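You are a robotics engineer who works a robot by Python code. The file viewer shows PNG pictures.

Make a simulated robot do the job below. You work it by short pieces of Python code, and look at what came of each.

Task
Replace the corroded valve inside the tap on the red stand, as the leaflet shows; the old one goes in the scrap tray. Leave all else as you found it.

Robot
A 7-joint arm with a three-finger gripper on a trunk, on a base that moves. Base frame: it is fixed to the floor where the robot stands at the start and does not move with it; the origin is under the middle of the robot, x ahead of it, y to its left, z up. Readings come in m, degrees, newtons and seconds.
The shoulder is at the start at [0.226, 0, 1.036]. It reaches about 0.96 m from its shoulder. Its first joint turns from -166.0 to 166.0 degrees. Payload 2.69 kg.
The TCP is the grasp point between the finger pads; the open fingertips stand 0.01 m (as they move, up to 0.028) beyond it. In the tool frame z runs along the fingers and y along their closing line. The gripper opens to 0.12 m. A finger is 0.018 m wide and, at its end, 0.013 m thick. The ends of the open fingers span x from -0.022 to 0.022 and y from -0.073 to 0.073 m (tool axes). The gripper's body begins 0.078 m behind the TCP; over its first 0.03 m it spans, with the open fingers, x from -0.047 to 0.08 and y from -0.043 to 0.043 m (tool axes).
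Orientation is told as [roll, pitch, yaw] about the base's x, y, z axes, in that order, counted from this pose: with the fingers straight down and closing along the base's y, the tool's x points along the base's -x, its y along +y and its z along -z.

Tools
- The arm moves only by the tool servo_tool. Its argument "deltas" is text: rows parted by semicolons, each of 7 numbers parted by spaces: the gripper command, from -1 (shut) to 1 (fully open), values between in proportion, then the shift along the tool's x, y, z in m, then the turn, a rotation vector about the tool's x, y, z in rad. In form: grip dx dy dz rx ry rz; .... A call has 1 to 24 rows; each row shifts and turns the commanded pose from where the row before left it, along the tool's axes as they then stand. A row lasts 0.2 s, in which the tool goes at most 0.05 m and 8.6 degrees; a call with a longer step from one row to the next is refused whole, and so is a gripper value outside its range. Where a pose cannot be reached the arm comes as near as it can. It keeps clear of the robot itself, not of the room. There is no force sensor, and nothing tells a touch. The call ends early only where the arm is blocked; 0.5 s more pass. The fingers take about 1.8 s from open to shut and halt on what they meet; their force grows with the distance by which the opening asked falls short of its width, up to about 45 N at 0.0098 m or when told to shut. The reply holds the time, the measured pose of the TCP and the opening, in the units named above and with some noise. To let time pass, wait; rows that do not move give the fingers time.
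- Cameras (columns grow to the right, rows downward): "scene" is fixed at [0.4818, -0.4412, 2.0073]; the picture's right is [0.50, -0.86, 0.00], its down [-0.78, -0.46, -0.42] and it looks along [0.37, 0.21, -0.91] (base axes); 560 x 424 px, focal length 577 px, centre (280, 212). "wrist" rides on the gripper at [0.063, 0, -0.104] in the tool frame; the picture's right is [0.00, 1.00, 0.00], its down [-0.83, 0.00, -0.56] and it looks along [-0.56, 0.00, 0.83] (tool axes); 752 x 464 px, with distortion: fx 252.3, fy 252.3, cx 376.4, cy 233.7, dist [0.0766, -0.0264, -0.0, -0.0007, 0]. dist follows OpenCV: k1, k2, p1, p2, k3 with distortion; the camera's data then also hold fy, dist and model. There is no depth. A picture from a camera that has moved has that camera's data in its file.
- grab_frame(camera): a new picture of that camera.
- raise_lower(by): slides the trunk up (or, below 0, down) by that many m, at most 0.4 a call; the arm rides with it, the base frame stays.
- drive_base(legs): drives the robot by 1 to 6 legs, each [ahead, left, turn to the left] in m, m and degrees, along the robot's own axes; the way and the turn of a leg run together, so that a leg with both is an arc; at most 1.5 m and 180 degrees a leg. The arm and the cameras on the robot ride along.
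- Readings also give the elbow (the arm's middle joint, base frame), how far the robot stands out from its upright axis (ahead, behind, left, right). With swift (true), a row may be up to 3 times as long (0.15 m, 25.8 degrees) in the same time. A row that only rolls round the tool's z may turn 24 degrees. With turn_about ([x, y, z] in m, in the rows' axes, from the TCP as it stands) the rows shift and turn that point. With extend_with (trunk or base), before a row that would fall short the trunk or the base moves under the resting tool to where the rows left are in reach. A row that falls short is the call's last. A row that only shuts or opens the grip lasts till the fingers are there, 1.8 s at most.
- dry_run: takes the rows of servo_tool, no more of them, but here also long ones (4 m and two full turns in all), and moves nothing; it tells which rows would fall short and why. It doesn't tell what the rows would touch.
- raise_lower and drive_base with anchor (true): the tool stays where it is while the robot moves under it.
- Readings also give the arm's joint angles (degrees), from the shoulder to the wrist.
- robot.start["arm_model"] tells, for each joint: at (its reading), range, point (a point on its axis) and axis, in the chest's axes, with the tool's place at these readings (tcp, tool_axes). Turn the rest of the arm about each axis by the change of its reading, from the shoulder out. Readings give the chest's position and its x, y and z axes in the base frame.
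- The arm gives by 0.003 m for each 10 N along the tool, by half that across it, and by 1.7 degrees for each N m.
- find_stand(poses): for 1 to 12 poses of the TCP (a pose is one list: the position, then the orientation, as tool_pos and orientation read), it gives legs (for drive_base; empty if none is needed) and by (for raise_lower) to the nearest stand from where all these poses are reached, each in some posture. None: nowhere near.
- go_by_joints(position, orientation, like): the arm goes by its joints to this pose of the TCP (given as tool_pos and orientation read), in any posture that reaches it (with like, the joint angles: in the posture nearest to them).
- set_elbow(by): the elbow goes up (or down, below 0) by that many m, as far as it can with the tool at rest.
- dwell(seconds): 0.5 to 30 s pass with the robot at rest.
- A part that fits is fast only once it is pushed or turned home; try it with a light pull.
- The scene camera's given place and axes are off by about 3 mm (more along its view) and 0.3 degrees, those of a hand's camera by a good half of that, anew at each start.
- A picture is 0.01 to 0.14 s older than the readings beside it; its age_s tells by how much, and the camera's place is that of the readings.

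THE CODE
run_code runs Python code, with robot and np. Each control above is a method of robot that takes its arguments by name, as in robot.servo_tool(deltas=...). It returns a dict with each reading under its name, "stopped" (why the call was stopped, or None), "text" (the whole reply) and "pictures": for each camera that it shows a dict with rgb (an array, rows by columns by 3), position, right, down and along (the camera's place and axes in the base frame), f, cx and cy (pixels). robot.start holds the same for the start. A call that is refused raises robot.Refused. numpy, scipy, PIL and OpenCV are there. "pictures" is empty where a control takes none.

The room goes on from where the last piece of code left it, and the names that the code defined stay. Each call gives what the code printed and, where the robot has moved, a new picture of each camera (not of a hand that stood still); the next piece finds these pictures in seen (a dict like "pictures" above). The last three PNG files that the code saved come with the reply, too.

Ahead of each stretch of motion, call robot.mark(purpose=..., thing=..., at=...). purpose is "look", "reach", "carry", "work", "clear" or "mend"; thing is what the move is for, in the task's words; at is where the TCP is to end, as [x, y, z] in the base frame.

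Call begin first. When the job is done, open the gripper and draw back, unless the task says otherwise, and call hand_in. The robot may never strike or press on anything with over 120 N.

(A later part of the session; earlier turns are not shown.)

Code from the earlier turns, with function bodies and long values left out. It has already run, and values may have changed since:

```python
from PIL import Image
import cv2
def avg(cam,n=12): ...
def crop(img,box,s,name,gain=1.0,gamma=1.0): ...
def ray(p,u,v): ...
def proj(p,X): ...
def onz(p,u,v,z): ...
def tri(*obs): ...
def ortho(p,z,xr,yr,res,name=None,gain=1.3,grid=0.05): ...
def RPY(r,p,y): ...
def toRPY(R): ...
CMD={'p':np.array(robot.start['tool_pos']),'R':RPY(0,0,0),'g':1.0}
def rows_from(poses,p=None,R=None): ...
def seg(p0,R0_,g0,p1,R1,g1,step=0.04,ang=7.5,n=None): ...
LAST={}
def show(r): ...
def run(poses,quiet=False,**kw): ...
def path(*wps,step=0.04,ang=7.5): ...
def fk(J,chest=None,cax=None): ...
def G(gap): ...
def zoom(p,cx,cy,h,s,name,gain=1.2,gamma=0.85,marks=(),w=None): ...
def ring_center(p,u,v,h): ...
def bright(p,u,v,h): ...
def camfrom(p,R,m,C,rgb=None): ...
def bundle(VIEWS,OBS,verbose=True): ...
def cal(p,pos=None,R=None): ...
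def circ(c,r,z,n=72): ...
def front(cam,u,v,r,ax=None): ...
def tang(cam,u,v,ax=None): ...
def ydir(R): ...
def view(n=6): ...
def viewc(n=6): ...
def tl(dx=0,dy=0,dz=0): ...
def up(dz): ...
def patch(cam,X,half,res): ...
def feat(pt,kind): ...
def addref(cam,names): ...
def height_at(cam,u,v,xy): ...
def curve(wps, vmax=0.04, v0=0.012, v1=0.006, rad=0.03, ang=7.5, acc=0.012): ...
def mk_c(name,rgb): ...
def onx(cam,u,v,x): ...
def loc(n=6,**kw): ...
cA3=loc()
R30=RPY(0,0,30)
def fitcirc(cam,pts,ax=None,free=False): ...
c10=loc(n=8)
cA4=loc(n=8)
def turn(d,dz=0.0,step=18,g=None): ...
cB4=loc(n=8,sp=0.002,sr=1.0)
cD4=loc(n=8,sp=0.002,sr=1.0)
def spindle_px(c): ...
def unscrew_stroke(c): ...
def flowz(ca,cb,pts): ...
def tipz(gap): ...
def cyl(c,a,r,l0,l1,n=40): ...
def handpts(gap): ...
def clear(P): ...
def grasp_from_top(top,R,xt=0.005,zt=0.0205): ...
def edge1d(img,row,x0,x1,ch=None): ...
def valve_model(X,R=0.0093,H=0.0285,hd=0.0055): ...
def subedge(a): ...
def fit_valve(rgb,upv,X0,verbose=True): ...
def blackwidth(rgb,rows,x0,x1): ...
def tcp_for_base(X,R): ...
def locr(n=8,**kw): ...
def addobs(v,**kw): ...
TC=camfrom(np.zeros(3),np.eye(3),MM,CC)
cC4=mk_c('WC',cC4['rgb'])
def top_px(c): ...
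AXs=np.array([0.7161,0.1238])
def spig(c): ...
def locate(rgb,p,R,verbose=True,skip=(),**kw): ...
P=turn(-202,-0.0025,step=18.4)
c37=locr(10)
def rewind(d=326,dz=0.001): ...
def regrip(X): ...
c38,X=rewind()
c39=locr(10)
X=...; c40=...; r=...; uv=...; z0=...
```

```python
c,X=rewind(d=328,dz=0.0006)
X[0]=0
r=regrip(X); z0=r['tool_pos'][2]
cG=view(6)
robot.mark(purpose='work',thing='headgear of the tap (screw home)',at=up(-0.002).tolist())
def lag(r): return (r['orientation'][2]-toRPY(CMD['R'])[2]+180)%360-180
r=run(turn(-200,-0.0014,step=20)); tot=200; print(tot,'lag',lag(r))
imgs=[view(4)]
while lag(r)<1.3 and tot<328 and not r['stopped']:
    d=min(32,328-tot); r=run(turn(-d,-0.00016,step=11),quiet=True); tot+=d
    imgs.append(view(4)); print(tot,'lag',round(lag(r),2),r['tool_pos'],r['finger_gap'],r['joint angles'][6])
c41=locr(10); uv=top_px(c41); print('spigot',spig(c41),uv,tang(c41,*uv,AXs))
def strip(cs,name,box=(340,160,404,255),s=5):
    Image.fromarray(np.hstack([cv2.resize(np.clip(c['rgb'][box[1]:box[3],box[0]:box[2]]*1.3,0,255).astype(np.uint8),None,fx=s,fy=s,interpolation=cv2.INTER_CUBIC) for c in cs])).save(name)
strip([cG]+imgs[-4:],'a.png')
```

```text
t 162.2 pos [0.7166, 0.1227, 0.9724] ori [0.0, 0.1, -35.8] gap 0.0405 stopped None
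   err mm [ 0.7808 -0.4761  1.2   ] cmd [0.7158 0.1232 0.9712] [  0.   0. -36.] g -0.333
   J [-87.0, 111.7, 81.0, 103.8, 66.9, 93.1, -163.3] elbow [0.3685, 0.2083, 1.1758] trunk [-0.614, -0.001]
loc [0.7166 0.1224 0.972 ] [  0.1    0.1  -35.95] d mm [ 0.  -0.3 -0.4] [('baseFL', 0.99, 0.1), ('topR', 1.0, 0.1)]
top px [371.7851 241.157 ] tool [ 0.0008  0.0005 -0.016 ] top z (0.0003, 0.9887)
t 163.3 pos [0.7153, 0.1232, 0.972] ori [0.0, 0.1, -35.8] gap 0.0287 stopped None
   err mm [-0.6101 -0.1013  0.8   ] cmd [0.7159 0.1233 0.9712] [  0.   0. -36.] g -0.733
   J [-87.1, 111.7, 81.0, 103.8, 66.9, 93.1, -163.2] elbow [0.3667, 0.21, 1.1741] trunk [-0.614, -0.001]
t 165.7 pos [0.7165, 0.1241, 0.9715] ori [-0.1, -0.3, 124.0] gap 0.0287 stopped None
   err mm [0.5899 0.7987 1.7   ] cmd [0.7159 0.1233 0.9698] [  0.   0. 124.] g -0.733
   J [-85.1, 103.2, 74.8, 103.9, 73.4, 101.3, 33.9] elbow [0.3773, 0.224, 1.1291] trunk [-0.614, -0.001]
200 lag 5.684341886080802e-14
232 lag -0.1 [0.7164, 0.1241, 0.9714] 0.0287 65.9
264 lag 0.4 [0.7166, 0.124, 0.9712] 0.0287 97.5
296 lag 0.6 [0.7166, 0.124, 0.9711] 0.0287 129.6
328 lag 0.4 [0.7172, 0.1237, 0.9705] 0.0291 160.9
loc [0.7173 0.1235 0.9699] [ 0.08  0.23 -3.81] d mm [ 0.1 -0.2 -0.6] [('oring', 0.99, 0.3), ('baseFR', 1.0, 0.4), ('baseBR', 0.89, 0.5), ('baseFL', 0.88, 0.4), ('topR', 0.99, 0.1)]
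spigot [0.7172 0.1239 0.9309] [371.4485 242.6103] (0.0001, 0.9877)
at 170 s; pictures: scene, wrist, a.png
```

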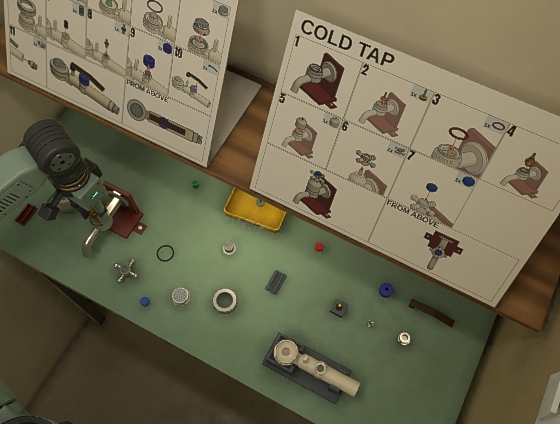

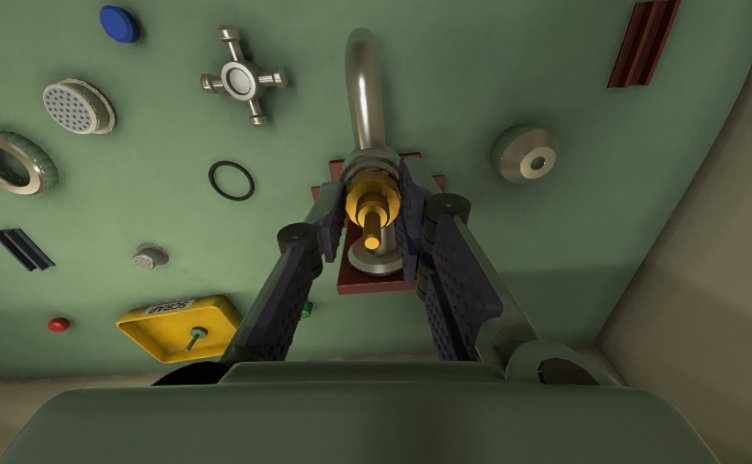

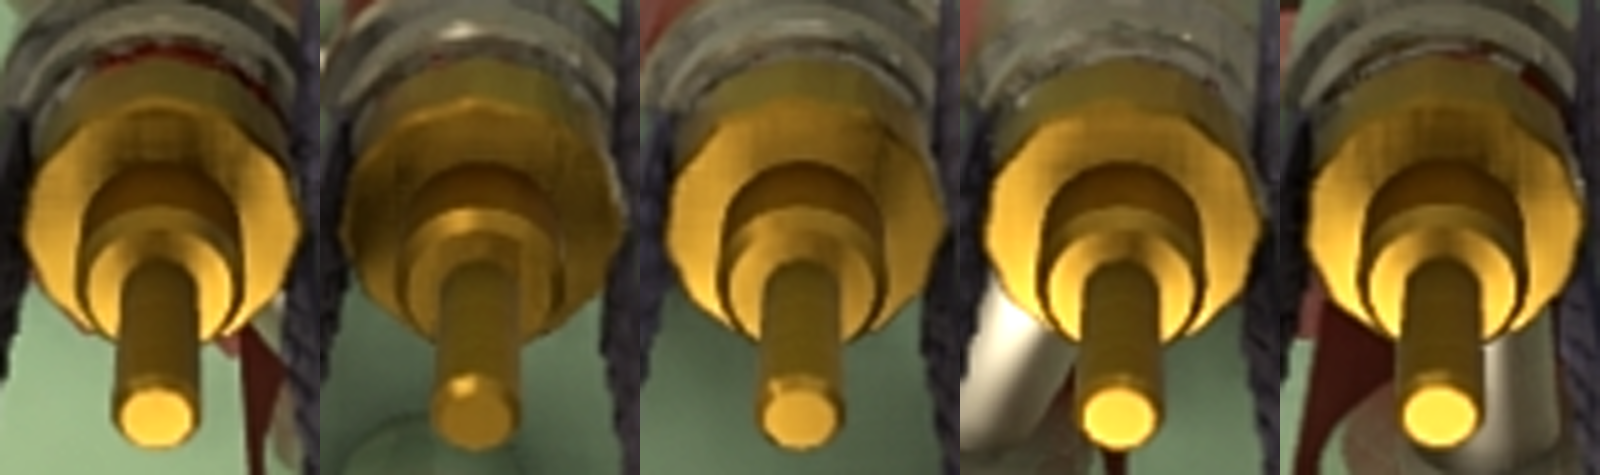

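```python
def polar(c):
    uv=top_px(c); ctr=onz(TC,*uv,-0.016); ctr[0]*=0.5
    th=np.radians(np.arange(0,360,1.0)); rr=np.arange(0.010,0.018,0.0001)
    A,Rr=np.meshgrid(th,rr); Pp=np.stack([ctr[0]+Rr*np.cos(A),ctr[1]+Rr*np.sin(A),np.full_like(A,0.0168)],-1)
    q=proj(TC,Pp).astype(np.float32); return cv2.remap(c['rgb'],q[...,0],q[...,1],cv2.INTER_CUBIC)
def topdown(c,s=0.0001):
    g=np.arange(-0.019,0.019,s); Y,Xx=np.meshgrid(g,-g); q=proj(TC,np.stack([Xx,Y,np.full_like(Y,0.0168)],-1)).astype(np.float32)
    return np.clip(cv2.remap(c['rgb'],q[...,0],q[...,1],cv2.INTER_CUBIC)*1.4,0,255).astype(np.uint8)
Image.fromarray(np.vstack([np.hstack([topdown(c) for c in [cG]+imgs[:2]]),np.hstack([topdown(c) for c in imgs[2:5]])])).save('a.png')
for c in (c10,cA4,c41):
    cc=locate(c['rgb'],c['tp'],c['tR'],verbose=False); uv=top_px(cc); print(cc['tp'],uv,tang(cc,*uv,AXs))
cc=locate(cA4['rgb'],cA4['tp'],cA4['tR'],verbose=False)
strip([cc,c41],'b.png',box=(335,145,410,255),s=8)
```

```text
[0.7168 0.124  0.9715] [370.5725 240.4058] (0.0001, 0.987)
[0.7156 0.1236 0.9717] [371.9213 241.9843] (0.0002, 0.9866)
[0.7175 0.1236 0.9698] [371.4485 242.6103] (0.0002, 0.9878)
at 170 s; pictures: a.png, b.png
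```

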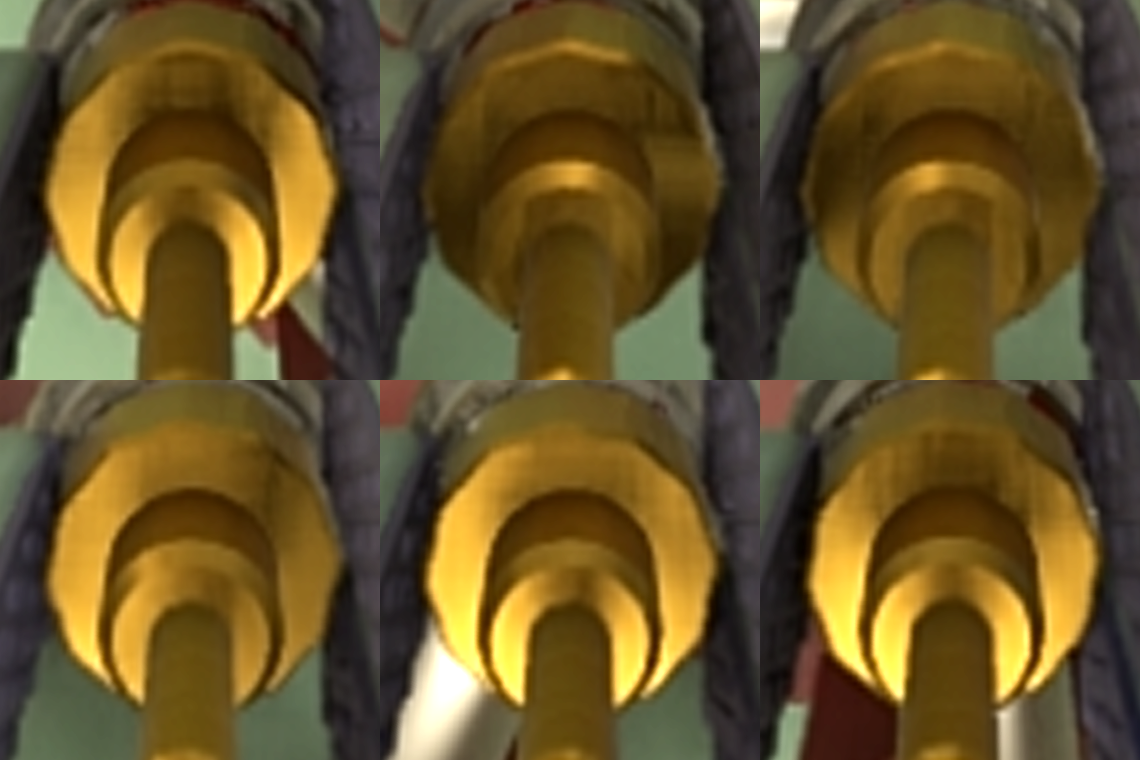

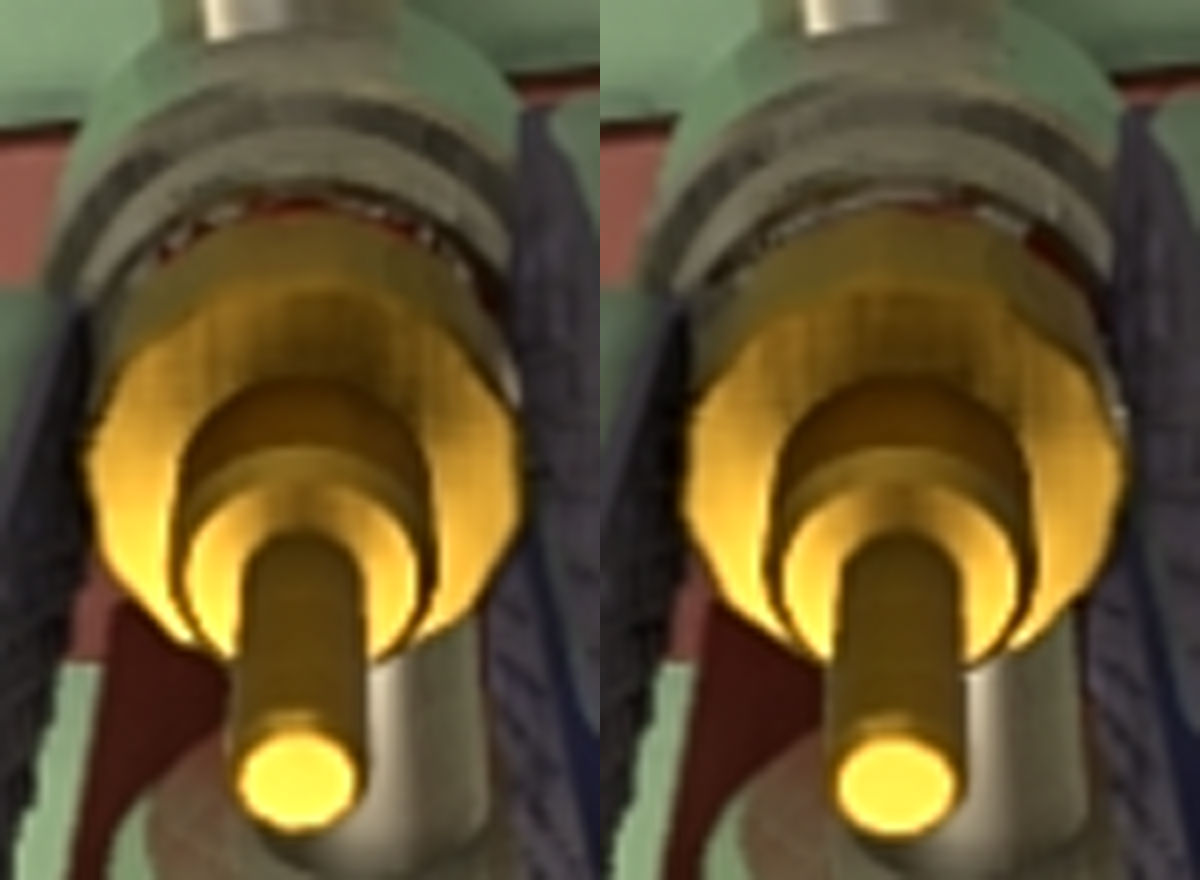

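```python
def flute(c,N=12):
    uv=top_px(c); ctr=onz(TC,*uv,-0.016); ctr[0]*=0.5
    th=np.radians(np.r_[np.arange(55,150,2.0),np.arange(210,305,2.0)]); rr=np.arange(0.0120,0.0170,0.00005)
    A,Rr=np.meshgrid(th,rr); q=proj(TC,np.stack([ctr[0]+Rr*np.cos(A),ctr[1]+Rr*np.sin(A),np.full_like(A,0.0172)],-1)).astype(np.float32)
    im=cv2.remap(c['rgb'].astype(np.float32),q[...,0],q[...,1],cv2.INTER_CUBIC); f=np.log(im[...,0]+im[...,1]+10)
    d=np.clip(-np.gradient(f,axis=0),0,None)**3; e=(d*rr[:,None]).sum(0)/d.sum(0)
    B=np.stack([np.ones_like(th),np.cos(th),np.sin(th),np.cos(2*th),np.sin(2*th),np.cos(N*th),np.sin(N*th)],1)
    w=np.ones_like(th)
    for i in range(5):
        k=np.linalg.lstsq(B*w[:,None],e*w,rcond=None)[0]; res=e-B@k; w=1/np.sqrt(1+(res/0.00015)**2)
    return round(float(np.degrees(np.arctan2(k[6],k[5]))/N),1),round(float(np.hypot(k[5],k[6])*1000),3)
for N in (10,12,14): print(N,[flute(c,N) for c in [cG]+imgs])
print('first state',flute(c10),flute(cA4),'after 90',flute(cB4),'200',flute(cC4),'326',flute(cD4))
```

```text
10 [(15.9, 0.207), (15.5, 0.273), (15.2, 0.272), (16.7, 0.288), (-16.2, 0.165), (11.5, 0.171)]
12 [(-0.2, 0.169), (1.5, 0.427), (-2.2, 0.256), (-4.3, 0.2), (-4.2, 0.244), (-10.7, 0.101)]
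14 [(-11.2, 0.152), (-10.5, 0.172), (8.0, 0.092), (6.6, 0.142), (6.6, 0.193), (0.1, 0.113)]
first state (10.9, 0.272) (9.5, 0.182) after 90 (6.4, 0.135) 200 (9.2, 0.175) 326 (8.9, 0.292)
at 170 s; pictures: none, as the robot has not moved
```

```python
ca=view(12)
robot.mark(purpose='work',thing='headgear of the tap (tighten)',at=CMD['p'].tolist())
r=run(turn(-8,0,step=4)); print('lag',lag(r))
cb=view(12)
cb=locate(cb['rgb'],np.array(r['tool_pos']),RPY(*r['orientation']))
Image.fromarray(np.hstack([cv2.resize(topdown(c),None,fx=1.8,fy=1.8,interpolation=cv2.INTER_CUBIC) for c in (ca,cb)])).save('a.png')
pa,pb=polar(ca).astype(np.float32).sum(2),polar(cb).astype(np.float32).sum(2)
def edge(pp):
    d=np.clip(-np.gradient(np.log(pp+10),axis=0),0,None)[20:65]**3; e=(d*np.arange(20,65)[:,None]).sum(0)/d.sum(0)*0.1
    from scipy.ndimage import gaussian_filter1d as gf
    return gf(e,2,mode='wrap')-gf(e,15,mode='wrap')
ea,eb=edge(pa),edge(pb); idx=np.r_[35:140,220:325]
print([(s,round(float(np.corrcoef(ea[idx],eb[(idx+s)%360])[0,1]),2)) for s in range(-12,13,2)])
```

```text
t 170.4 pos [0.7168, 0.1234, 0.9705] ori [0.1, 0.2, -11.6] gap 0.0287 stopped None
   err mm [0.8899 0.0987 1.34  ] cmd [0.7159 0.1233 0.9692] [  0.   0. -12.] g -0.733
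   J [-84.0, 99.8, 72.4, 103.9, 75.9, 104.6, 168.5] elbow [0.3863, 0.227, 1.1072] trunk [-0.614, -0.001]
lag 0.4000000000000341
loc [0.7164 0.1235 0.9702] [  0.16   0.03 -11.55] d mm [-0.4  0.1 -0.3] [('oring', 0.99, 0.2), ('baseFR', 0.97, 0.1), ('baseFL', 0.99, 0.4), ('topR', 0.99, 0.1), ('green', 0.88, 0.2)]
[(-12, 0.13), (-10, 0.17), (-8, 0.19), (-6, 0.22), (-4, 0.26), (-2, 0.29), (0, 0.26), (2, 0.14), (4, -0.0), (6, -0.09), (8, -0.11), (10, -0.07), (12, 0.01)]
at 170 s; pictures: scene, wrist, a.png
```

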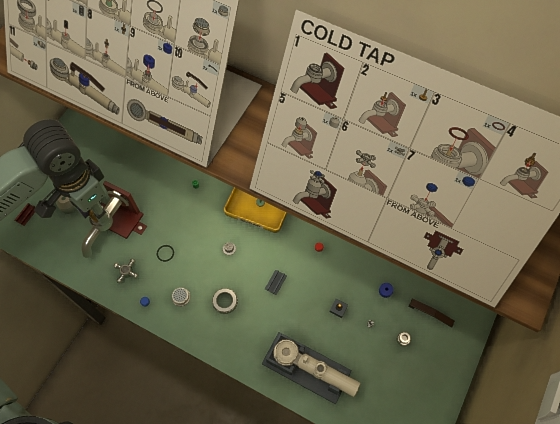

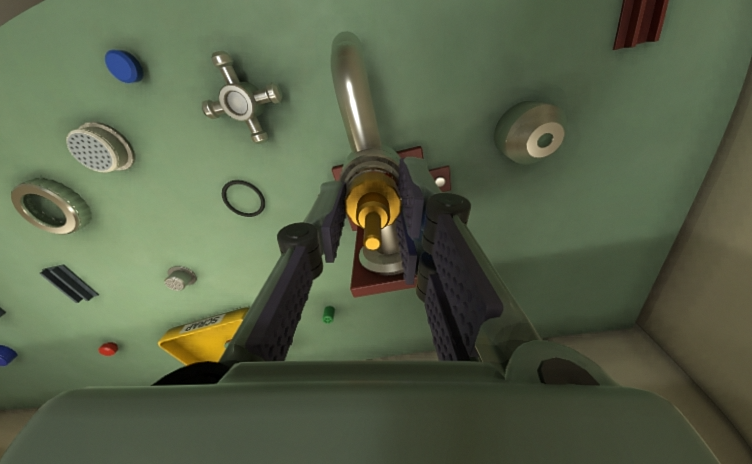

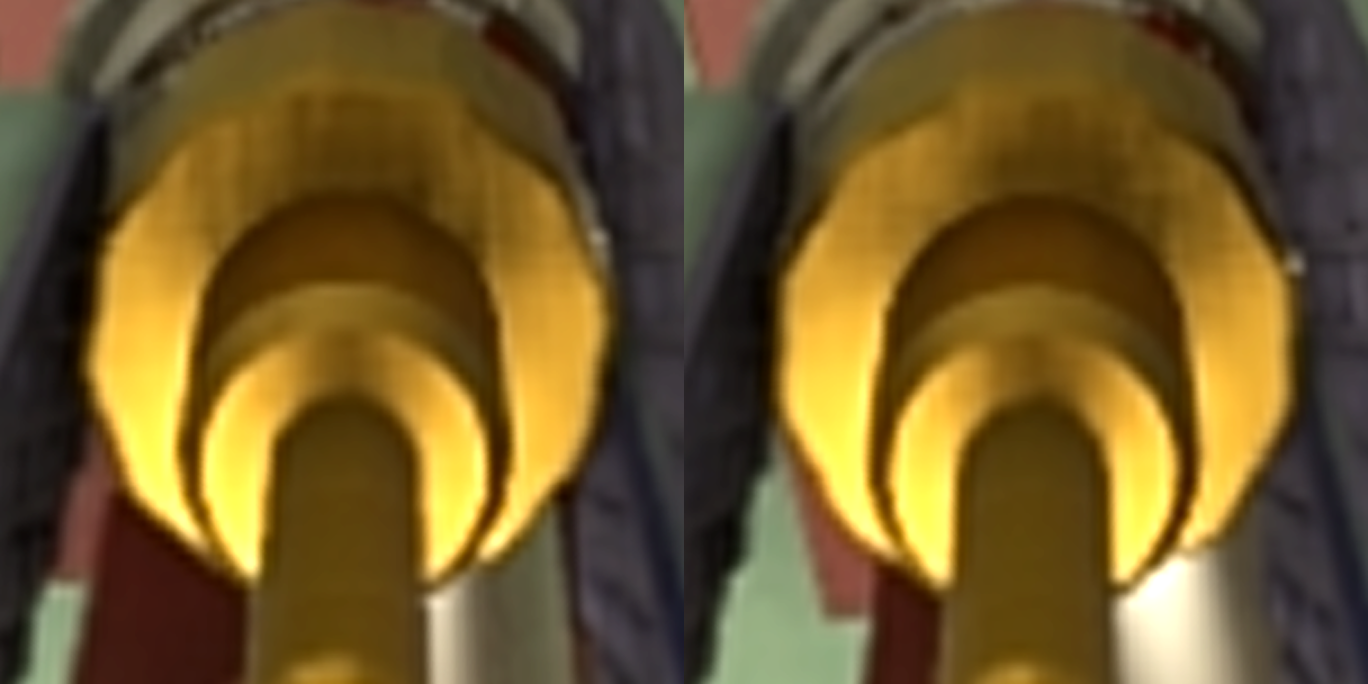

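```python
def axis_col(c): return top_px(c)[0]
def prof(c,r0,r1,hw=3):
    u=axis_col(c)+0.6; rows=np.arange(r0,r1,0.05,dtype=np.float32); cols=(u+np.arange(-hw,hw+0.1,0.5)).astype(np.float32)
    U,V=np.meshgrid(cols,rows); im=cv2.remap(c['rgb'].astype(np.float32),U,V,cv2.INTER_CUBIC).mean(1); return np.log(im+8)
def shift(c1_,c2_,r0,r1,m=3):
    a=np.gradient(prof(c1_,r0,r1),axis=0); b=np.gradient(prof(c2_,r0-m,r1+m),axis=0)
    cc=[np.corrcoef(a.ravel(),b[k:k+len(a)].ravel())[0,1] for k in range(0,len(b)-len(a))]; k=int(np.argmax(cc)); return round(k*0.05-m,2),round(float(cc[k]),2)
for ref,nm in ((cA4,'gripped'),(c10,'open')):
    o=0 if nm=='gripped' else -1.2
    print(nm,'shoulder',shift(ref,ca,151+o,162+o),'rim',shift(ref,ca,163+o,169+o),'boss base',shift(ref,ca,188+o,196+o),'boss top',shift(ref,ca,198+o,215+o),'spindle',shift(ref,ca,233+o,252+o))
# sensitivity in px per mm
for nm,X in dict(shoulder=(0.0195,0,0.038),rim=(0.0152,0,0.030),bossbase=(0.008,0,0.017),bosstop=(0.006,0,0.006),spindle=(0,0,-0.016)).items():
    X=np.array(X); print(nm,(proj(TC,X+[0.001,0,0])-proj(TC,X))[1].round(2),(proj(TC,X-[0,0,0.001])-proj(TC,X))[1].round(2))
```

```text
gripped shoulder (0.0, 0.94) rim (2.95, 0.72) boss base (-0.25, 0.92) boss top (0.0, 0.96) spindle (0.75, 0.92)
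open shoulder (1.25, 0.84) rim (1.0, 0.98) boss base (0.85, 0.27) boss top (2.0, 0.91) spindle (2.0, 0.97)
shoulder -1.85 0.56
rim -1.84 0.66
bossbase -1.83 0.83
bosstop -1.88 0.98
spindle -1.94 1.41
at 170 s; pictures: none, as the robot has not moved
```

```python
robot.mark(purpose='clear',thing='headgear of the tap',at=up(0.05).tolist())
r=run(path((up(0.001),None,G(0.042),{'n':1})),quiet=True)
cHome=locr(10)
CMD['p']=cHome['tp'].copy()
pc_=np.array([0.7235,0.2440,0.935])
P=curve([(up(0.058),RPY(0,0,2)),([0.721,0.20,1.025],RPY(0,0,24),G(0.054)),(pc_+[0,0,0.04],R30),(pc_,R30)],rad=0.02)
print(len(P),robot.dry_run(deltas=rows_from(P))['text'])
robot.mark(purpose='reach',thing='cover of the tap',at=pc_.tolist())
r=run(P)
c42=view(8)
zoom(c42,372,170,50,9,'a.png',1.4)
zoom(c42,130,130,70,7,'b.png',1.3,w=90)
```

```text
loc [0.7164 0.1232 0.97  ] [  0.18   0.02 -12.19] d mm [-0.5 -0.  -0.4] [('oring', 0.99, 0.3), ('baseFR', 0.97, 0.1), ('baseFL', 0.99, 0.3), ('topR', 0.98, 0.1), ('green', 0.89, 0.3)]
11 every row is in reach
t 173.8 pos [0.7237, 0.2449, 0.9359] ori [0.1, 0.0, 29.8] gap 0.0539 stopped None
   err mm [0.2 0.9 0.9] cmd [0.7235 0.244  0.935 ] [ 0.  0. 30.] g -0.1
   J [-87.2, 101.3, 81.9, 88.7, 78.8, 98.1, 147.1] elbow [0.3662, 0.2269, 1.1115] trunk [-0.614, -0.001]
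a.png origin 322 120 scale 9
b.png origin 40 60 scale 7
at 174 s; pictures: scene, wrist, a.png, b.png
```

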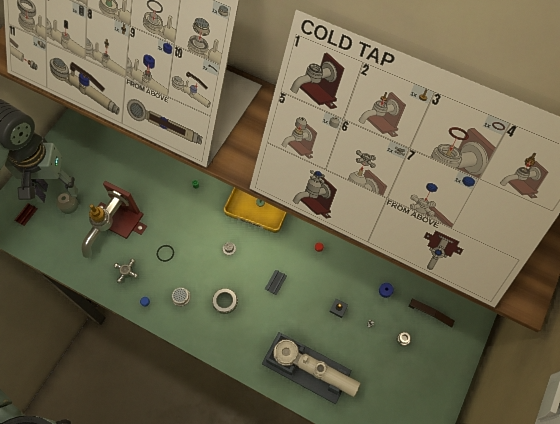

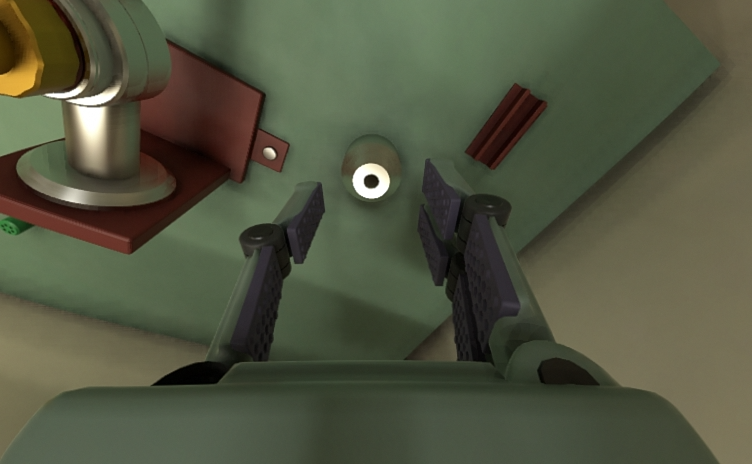

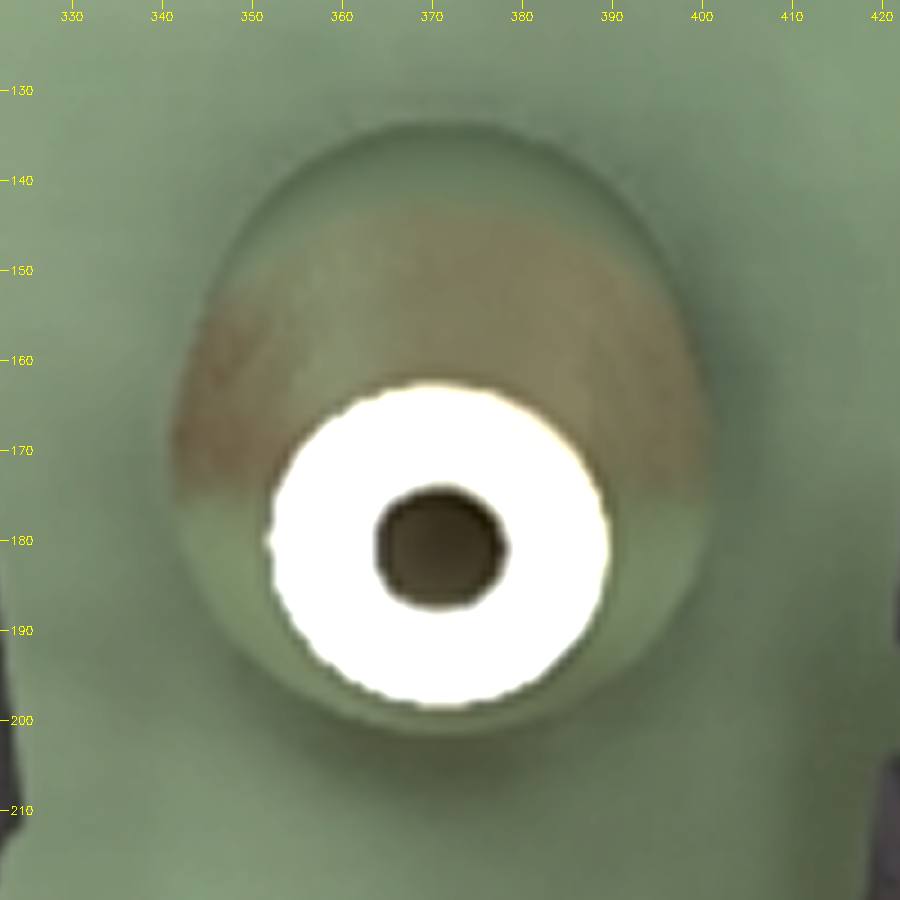

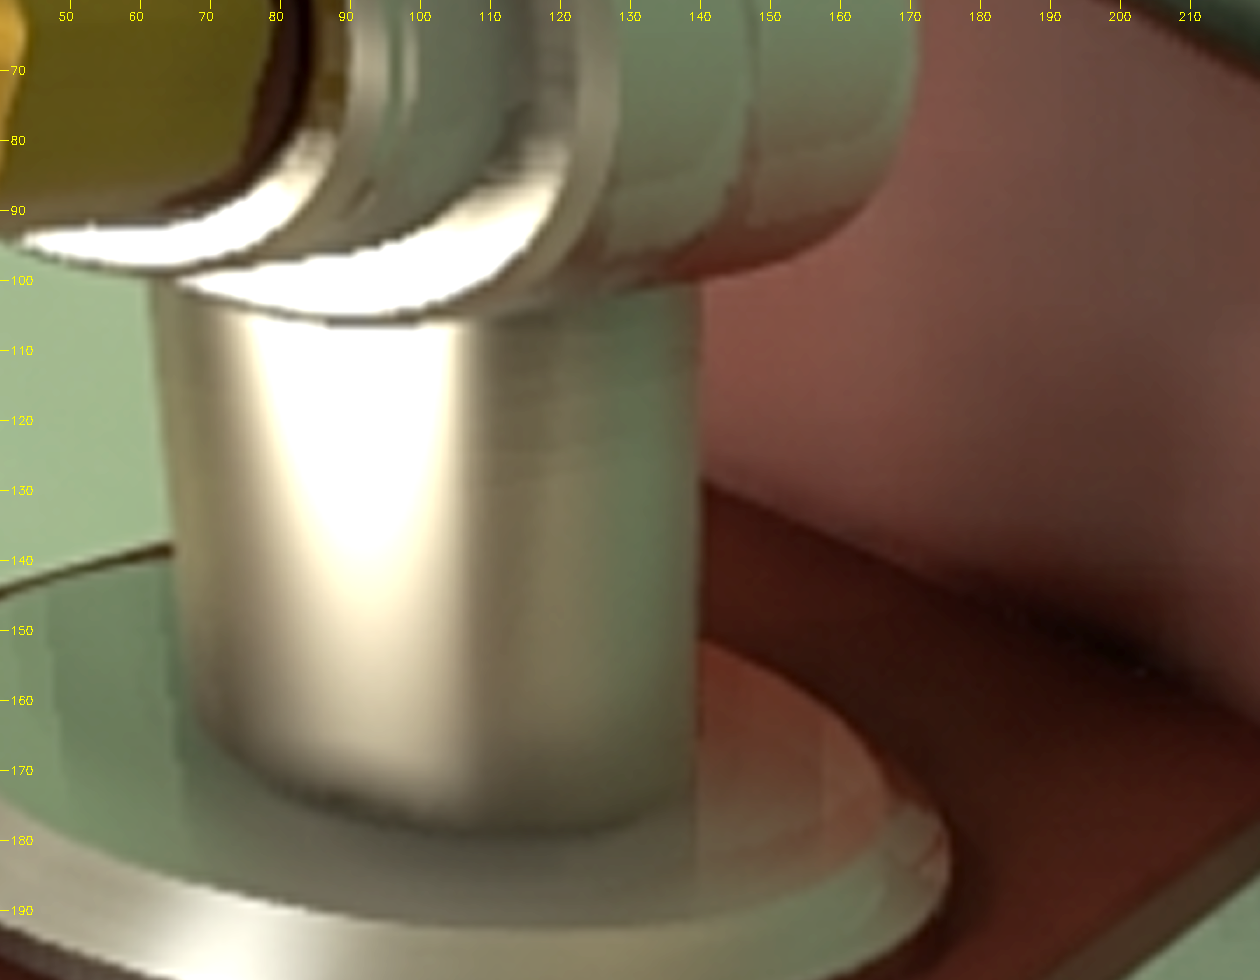

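```python
s=avg('scene',8); S_head=s; zoom(s,100,215,25,20,'b.png',1.5)
X=onz(c42,370.8,180.7,0.8865); print(X)
CMD['p']=np.array(LAST['r']['tool_pos'])
pv=np.r_[X[:2],0.8818]-0.0002*ydir(R30)
robot.mark(purpose='reach',thing='cover of the tap',at=pv.tolist())
r=run(curve([(pv+[0,0,0.035],),(pv,None,G(0.050))],vmax=0.025))
c43=view(8)
def hole_px(c,u=371.5,v=227.5):
    a=c['rgb'].astype(float).sum(2); x0,y0=int(u-30),int(v-28); sub=a[y0:y0+56,x0:x0+60]
    return sub
zoom(c43,372,210,55,8,'a.png',1.3); zoom(cA3,372,210,55,8,'c.png',1.2)
```

```text
b.png origin 75 190 scale 20
[0.7235 0.2436 0.8865]
t 175.2 pos [0.7256, 0.2444, 0.8829] ori [0.0, 0.0, 29.6] gap 0.0498 stopped None
   err mm [2.0393 0.9625 1.1   ] cmd [0.7236 0.2434 0.8818] [ 0.  0. 30.] g -0.167
   J [-87.7, 97.4, 85.7, 91.4, 82.5, 94.1, 146.1] elbow [0.3645, 0.2345, 1.0884] trunk [-0.614, -0.001]
a.png origin 317 155 scale 8
c.png origin 317 155 scale 8
at 175 s; pictures: scene, wrist, b.png, a.png, c.png
```

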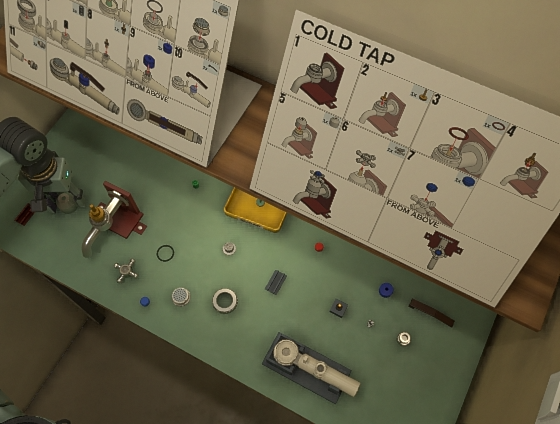

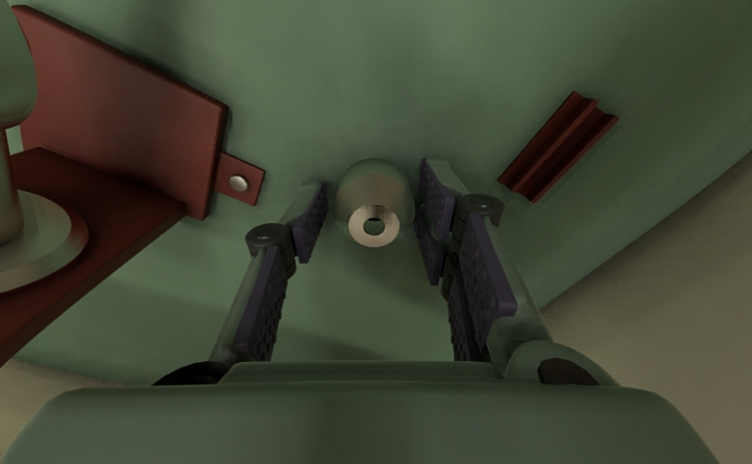

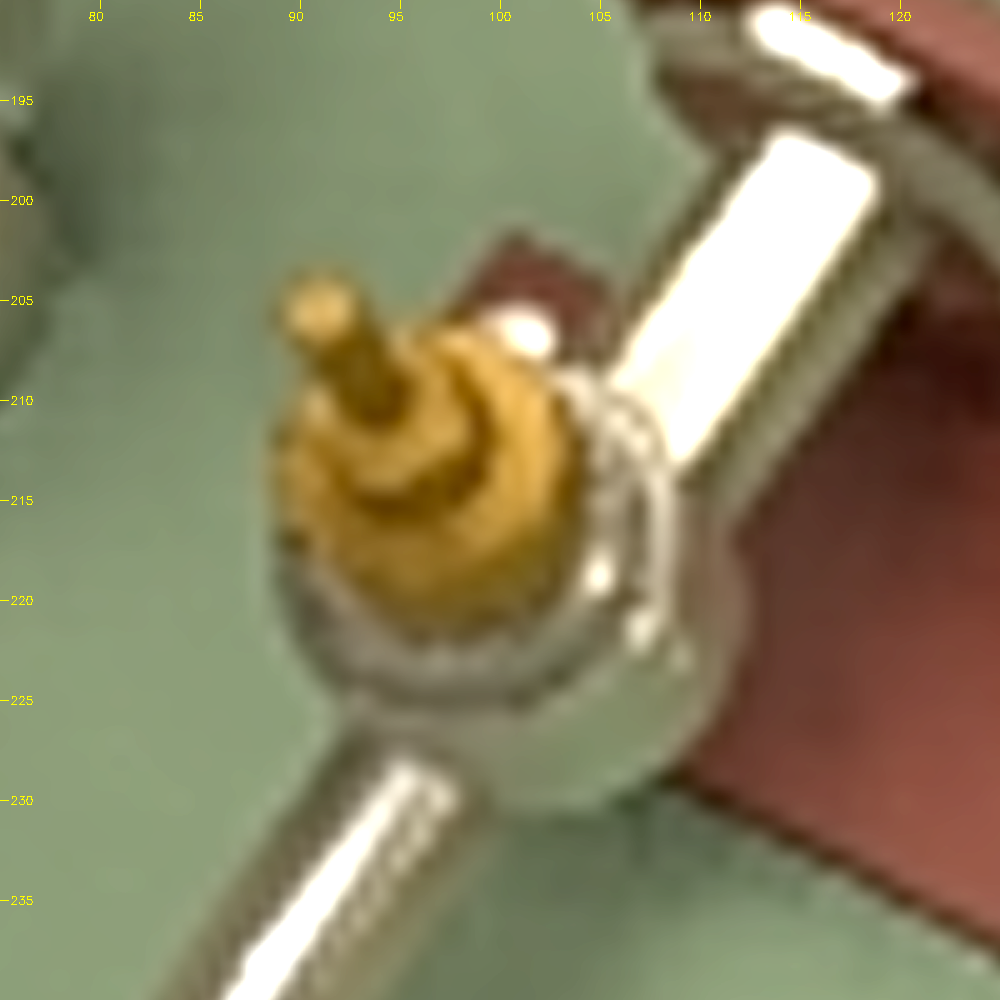

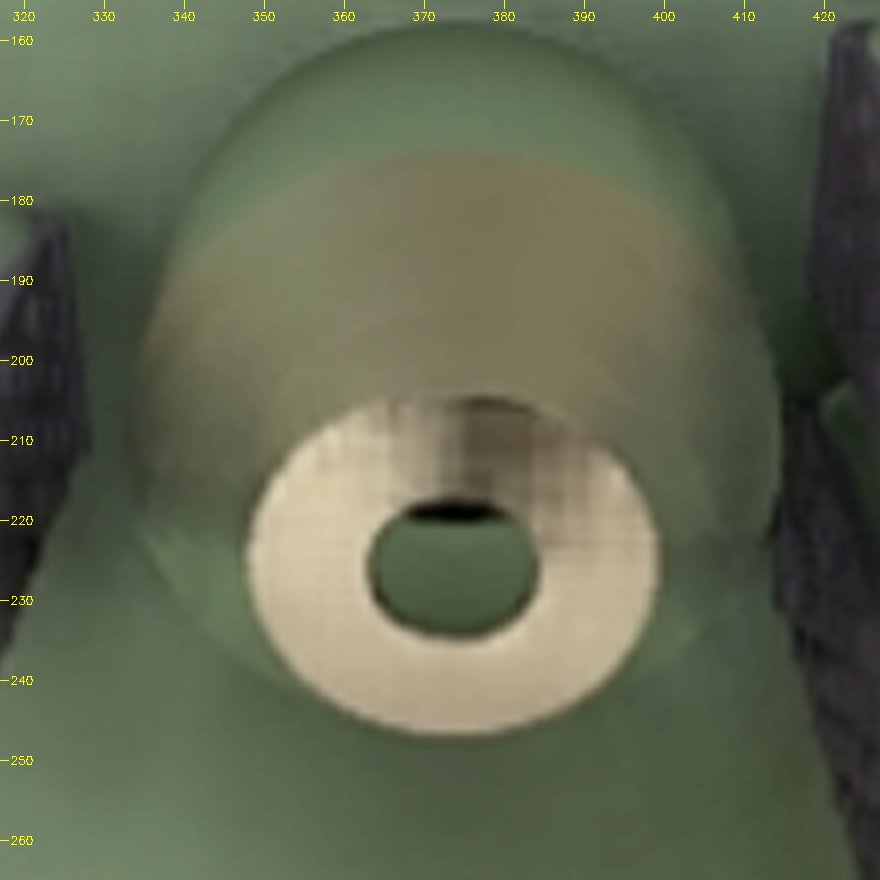

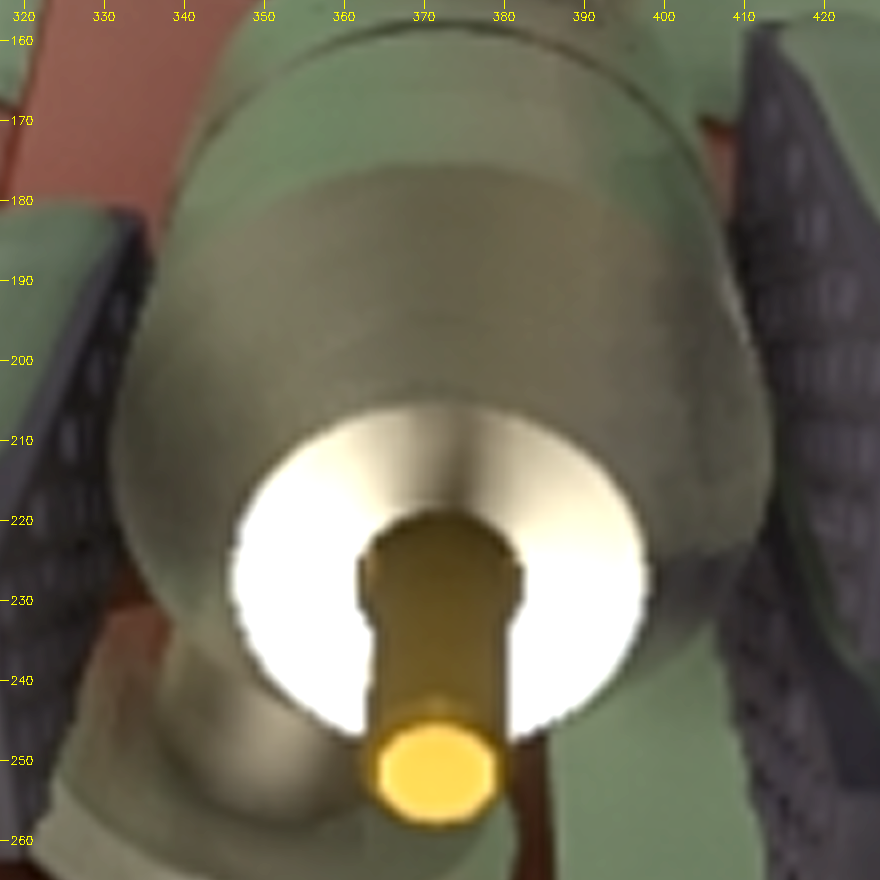

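```python
c=view(6)
Image.fromarray(c['rgb'].astype(np.uint8)).save('w.png')
zoom(c,374,228,60,7,'z.png',w=90)
s=avg('scene',4); Image.fromarray(s['rgb'].astype(np.uint8)).resize((1120,848),Image.LANCZOS).save('s.png')
print(LAST['r']['text'])
```

```text
z.png origin 284 168 scale 7
time: 175.2
tool_pos: [0.7256, 0.2444, 0.8829]
orientation: [0.0, 0.0, 29.6]
finger_gap: 0.0498
joint angles: [-87.7, 97.4, 85.7, 91.4, 82.5, 94.1, 146.1]
elbow: [0.3645, 0.2345, 1.0884]
joints allow a turn about the tool's z of: [20.0, -260.0]
trunk travel left (down, up): [-0.614, -0.001]
robot x, y, heading: [0.0899, -0.1243, -0.1]
stands out: [0.685, 0.306, 0.433, 0.306]
chest position: [0.2157, -0.1205, 1.0373]
chest axes: [[1.0, 0.0015, 0.0], [-0.0015, 1.0, 0.0], [0.0, 0.0, 1.0]]
at 175 s; pictures: w.png, z.png, s.png
```

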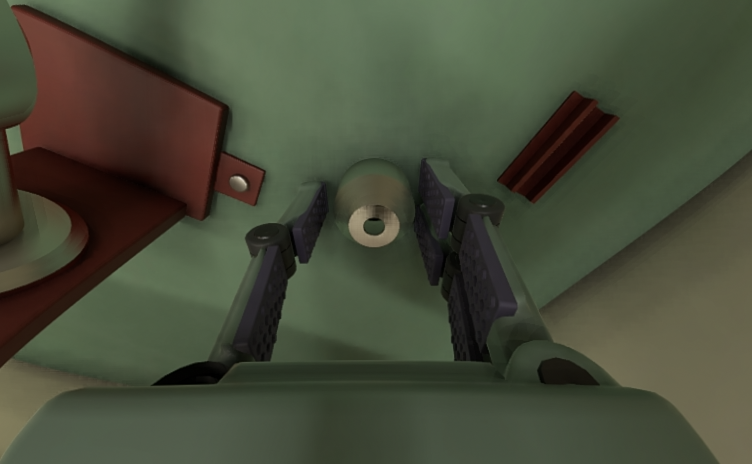

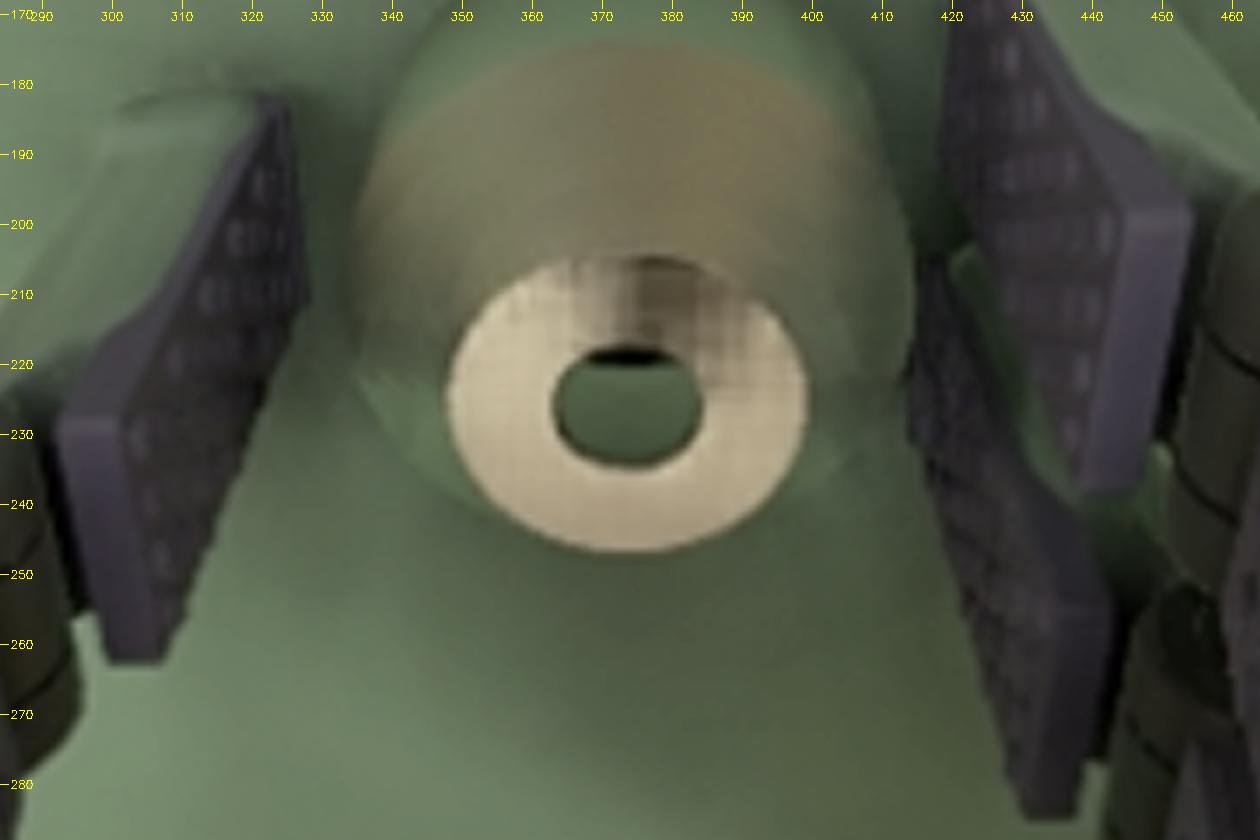

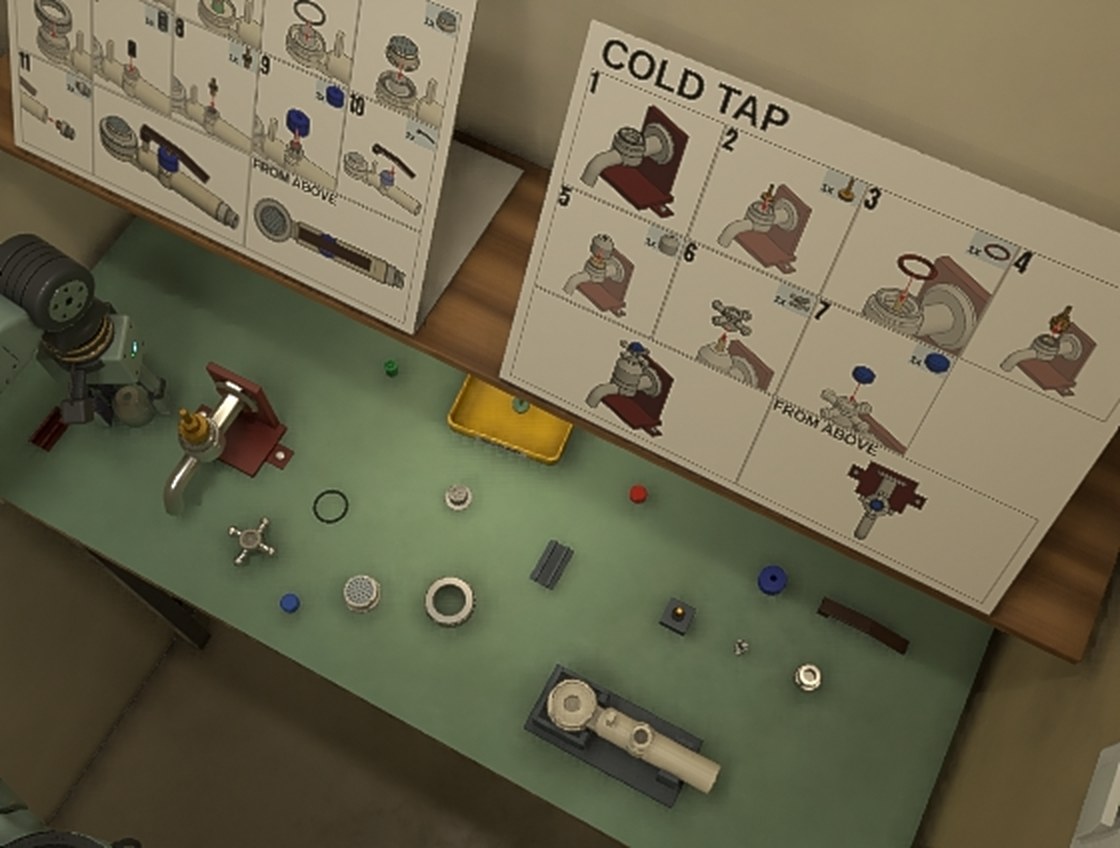

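```python
robot.mark(purpose='reach',thing='cover of the tap',at=[0.725,0.245,0.882])
r=run(path((tl(0.0003,0.0008,0.0007),None,G(0.045),{'n':2}),(None,None,G(0.030),{'n':1})))
c=view(6); cV1=c
zoom(c,374,228,60,7,'z.png',w=90,marks=[(np.array([[372,227.5]]),(255,0,255))])
zoom(cA3,374,228,60,7,'z2.png',w=90,marks=[(np.array([[372,227.5]]),(255,0,255))])
```

```text
t 176.6 pos [0.7228, 0.244, 0.8807] ori [0.2, 0.0, 30.1] gap 0.0406 stopped None
   err mm [-0.1009  0.0197 -0.4   ] cmd [0.7229 0.244  0.8811] [ 0.  0. 30.] g -0.5
   J [-87.9, 97.3, 85.8, 91.6, 82.6, 94.0, 145.9] elbow [0.3627, 0.2333, 1.0888] trunk [-0.614, -0.001]
z.png origin 284 168 scale 7
z2.png origin 284 168 scale 7
at 177 s; pictures: scene, wrist, z.png, z2.png
```

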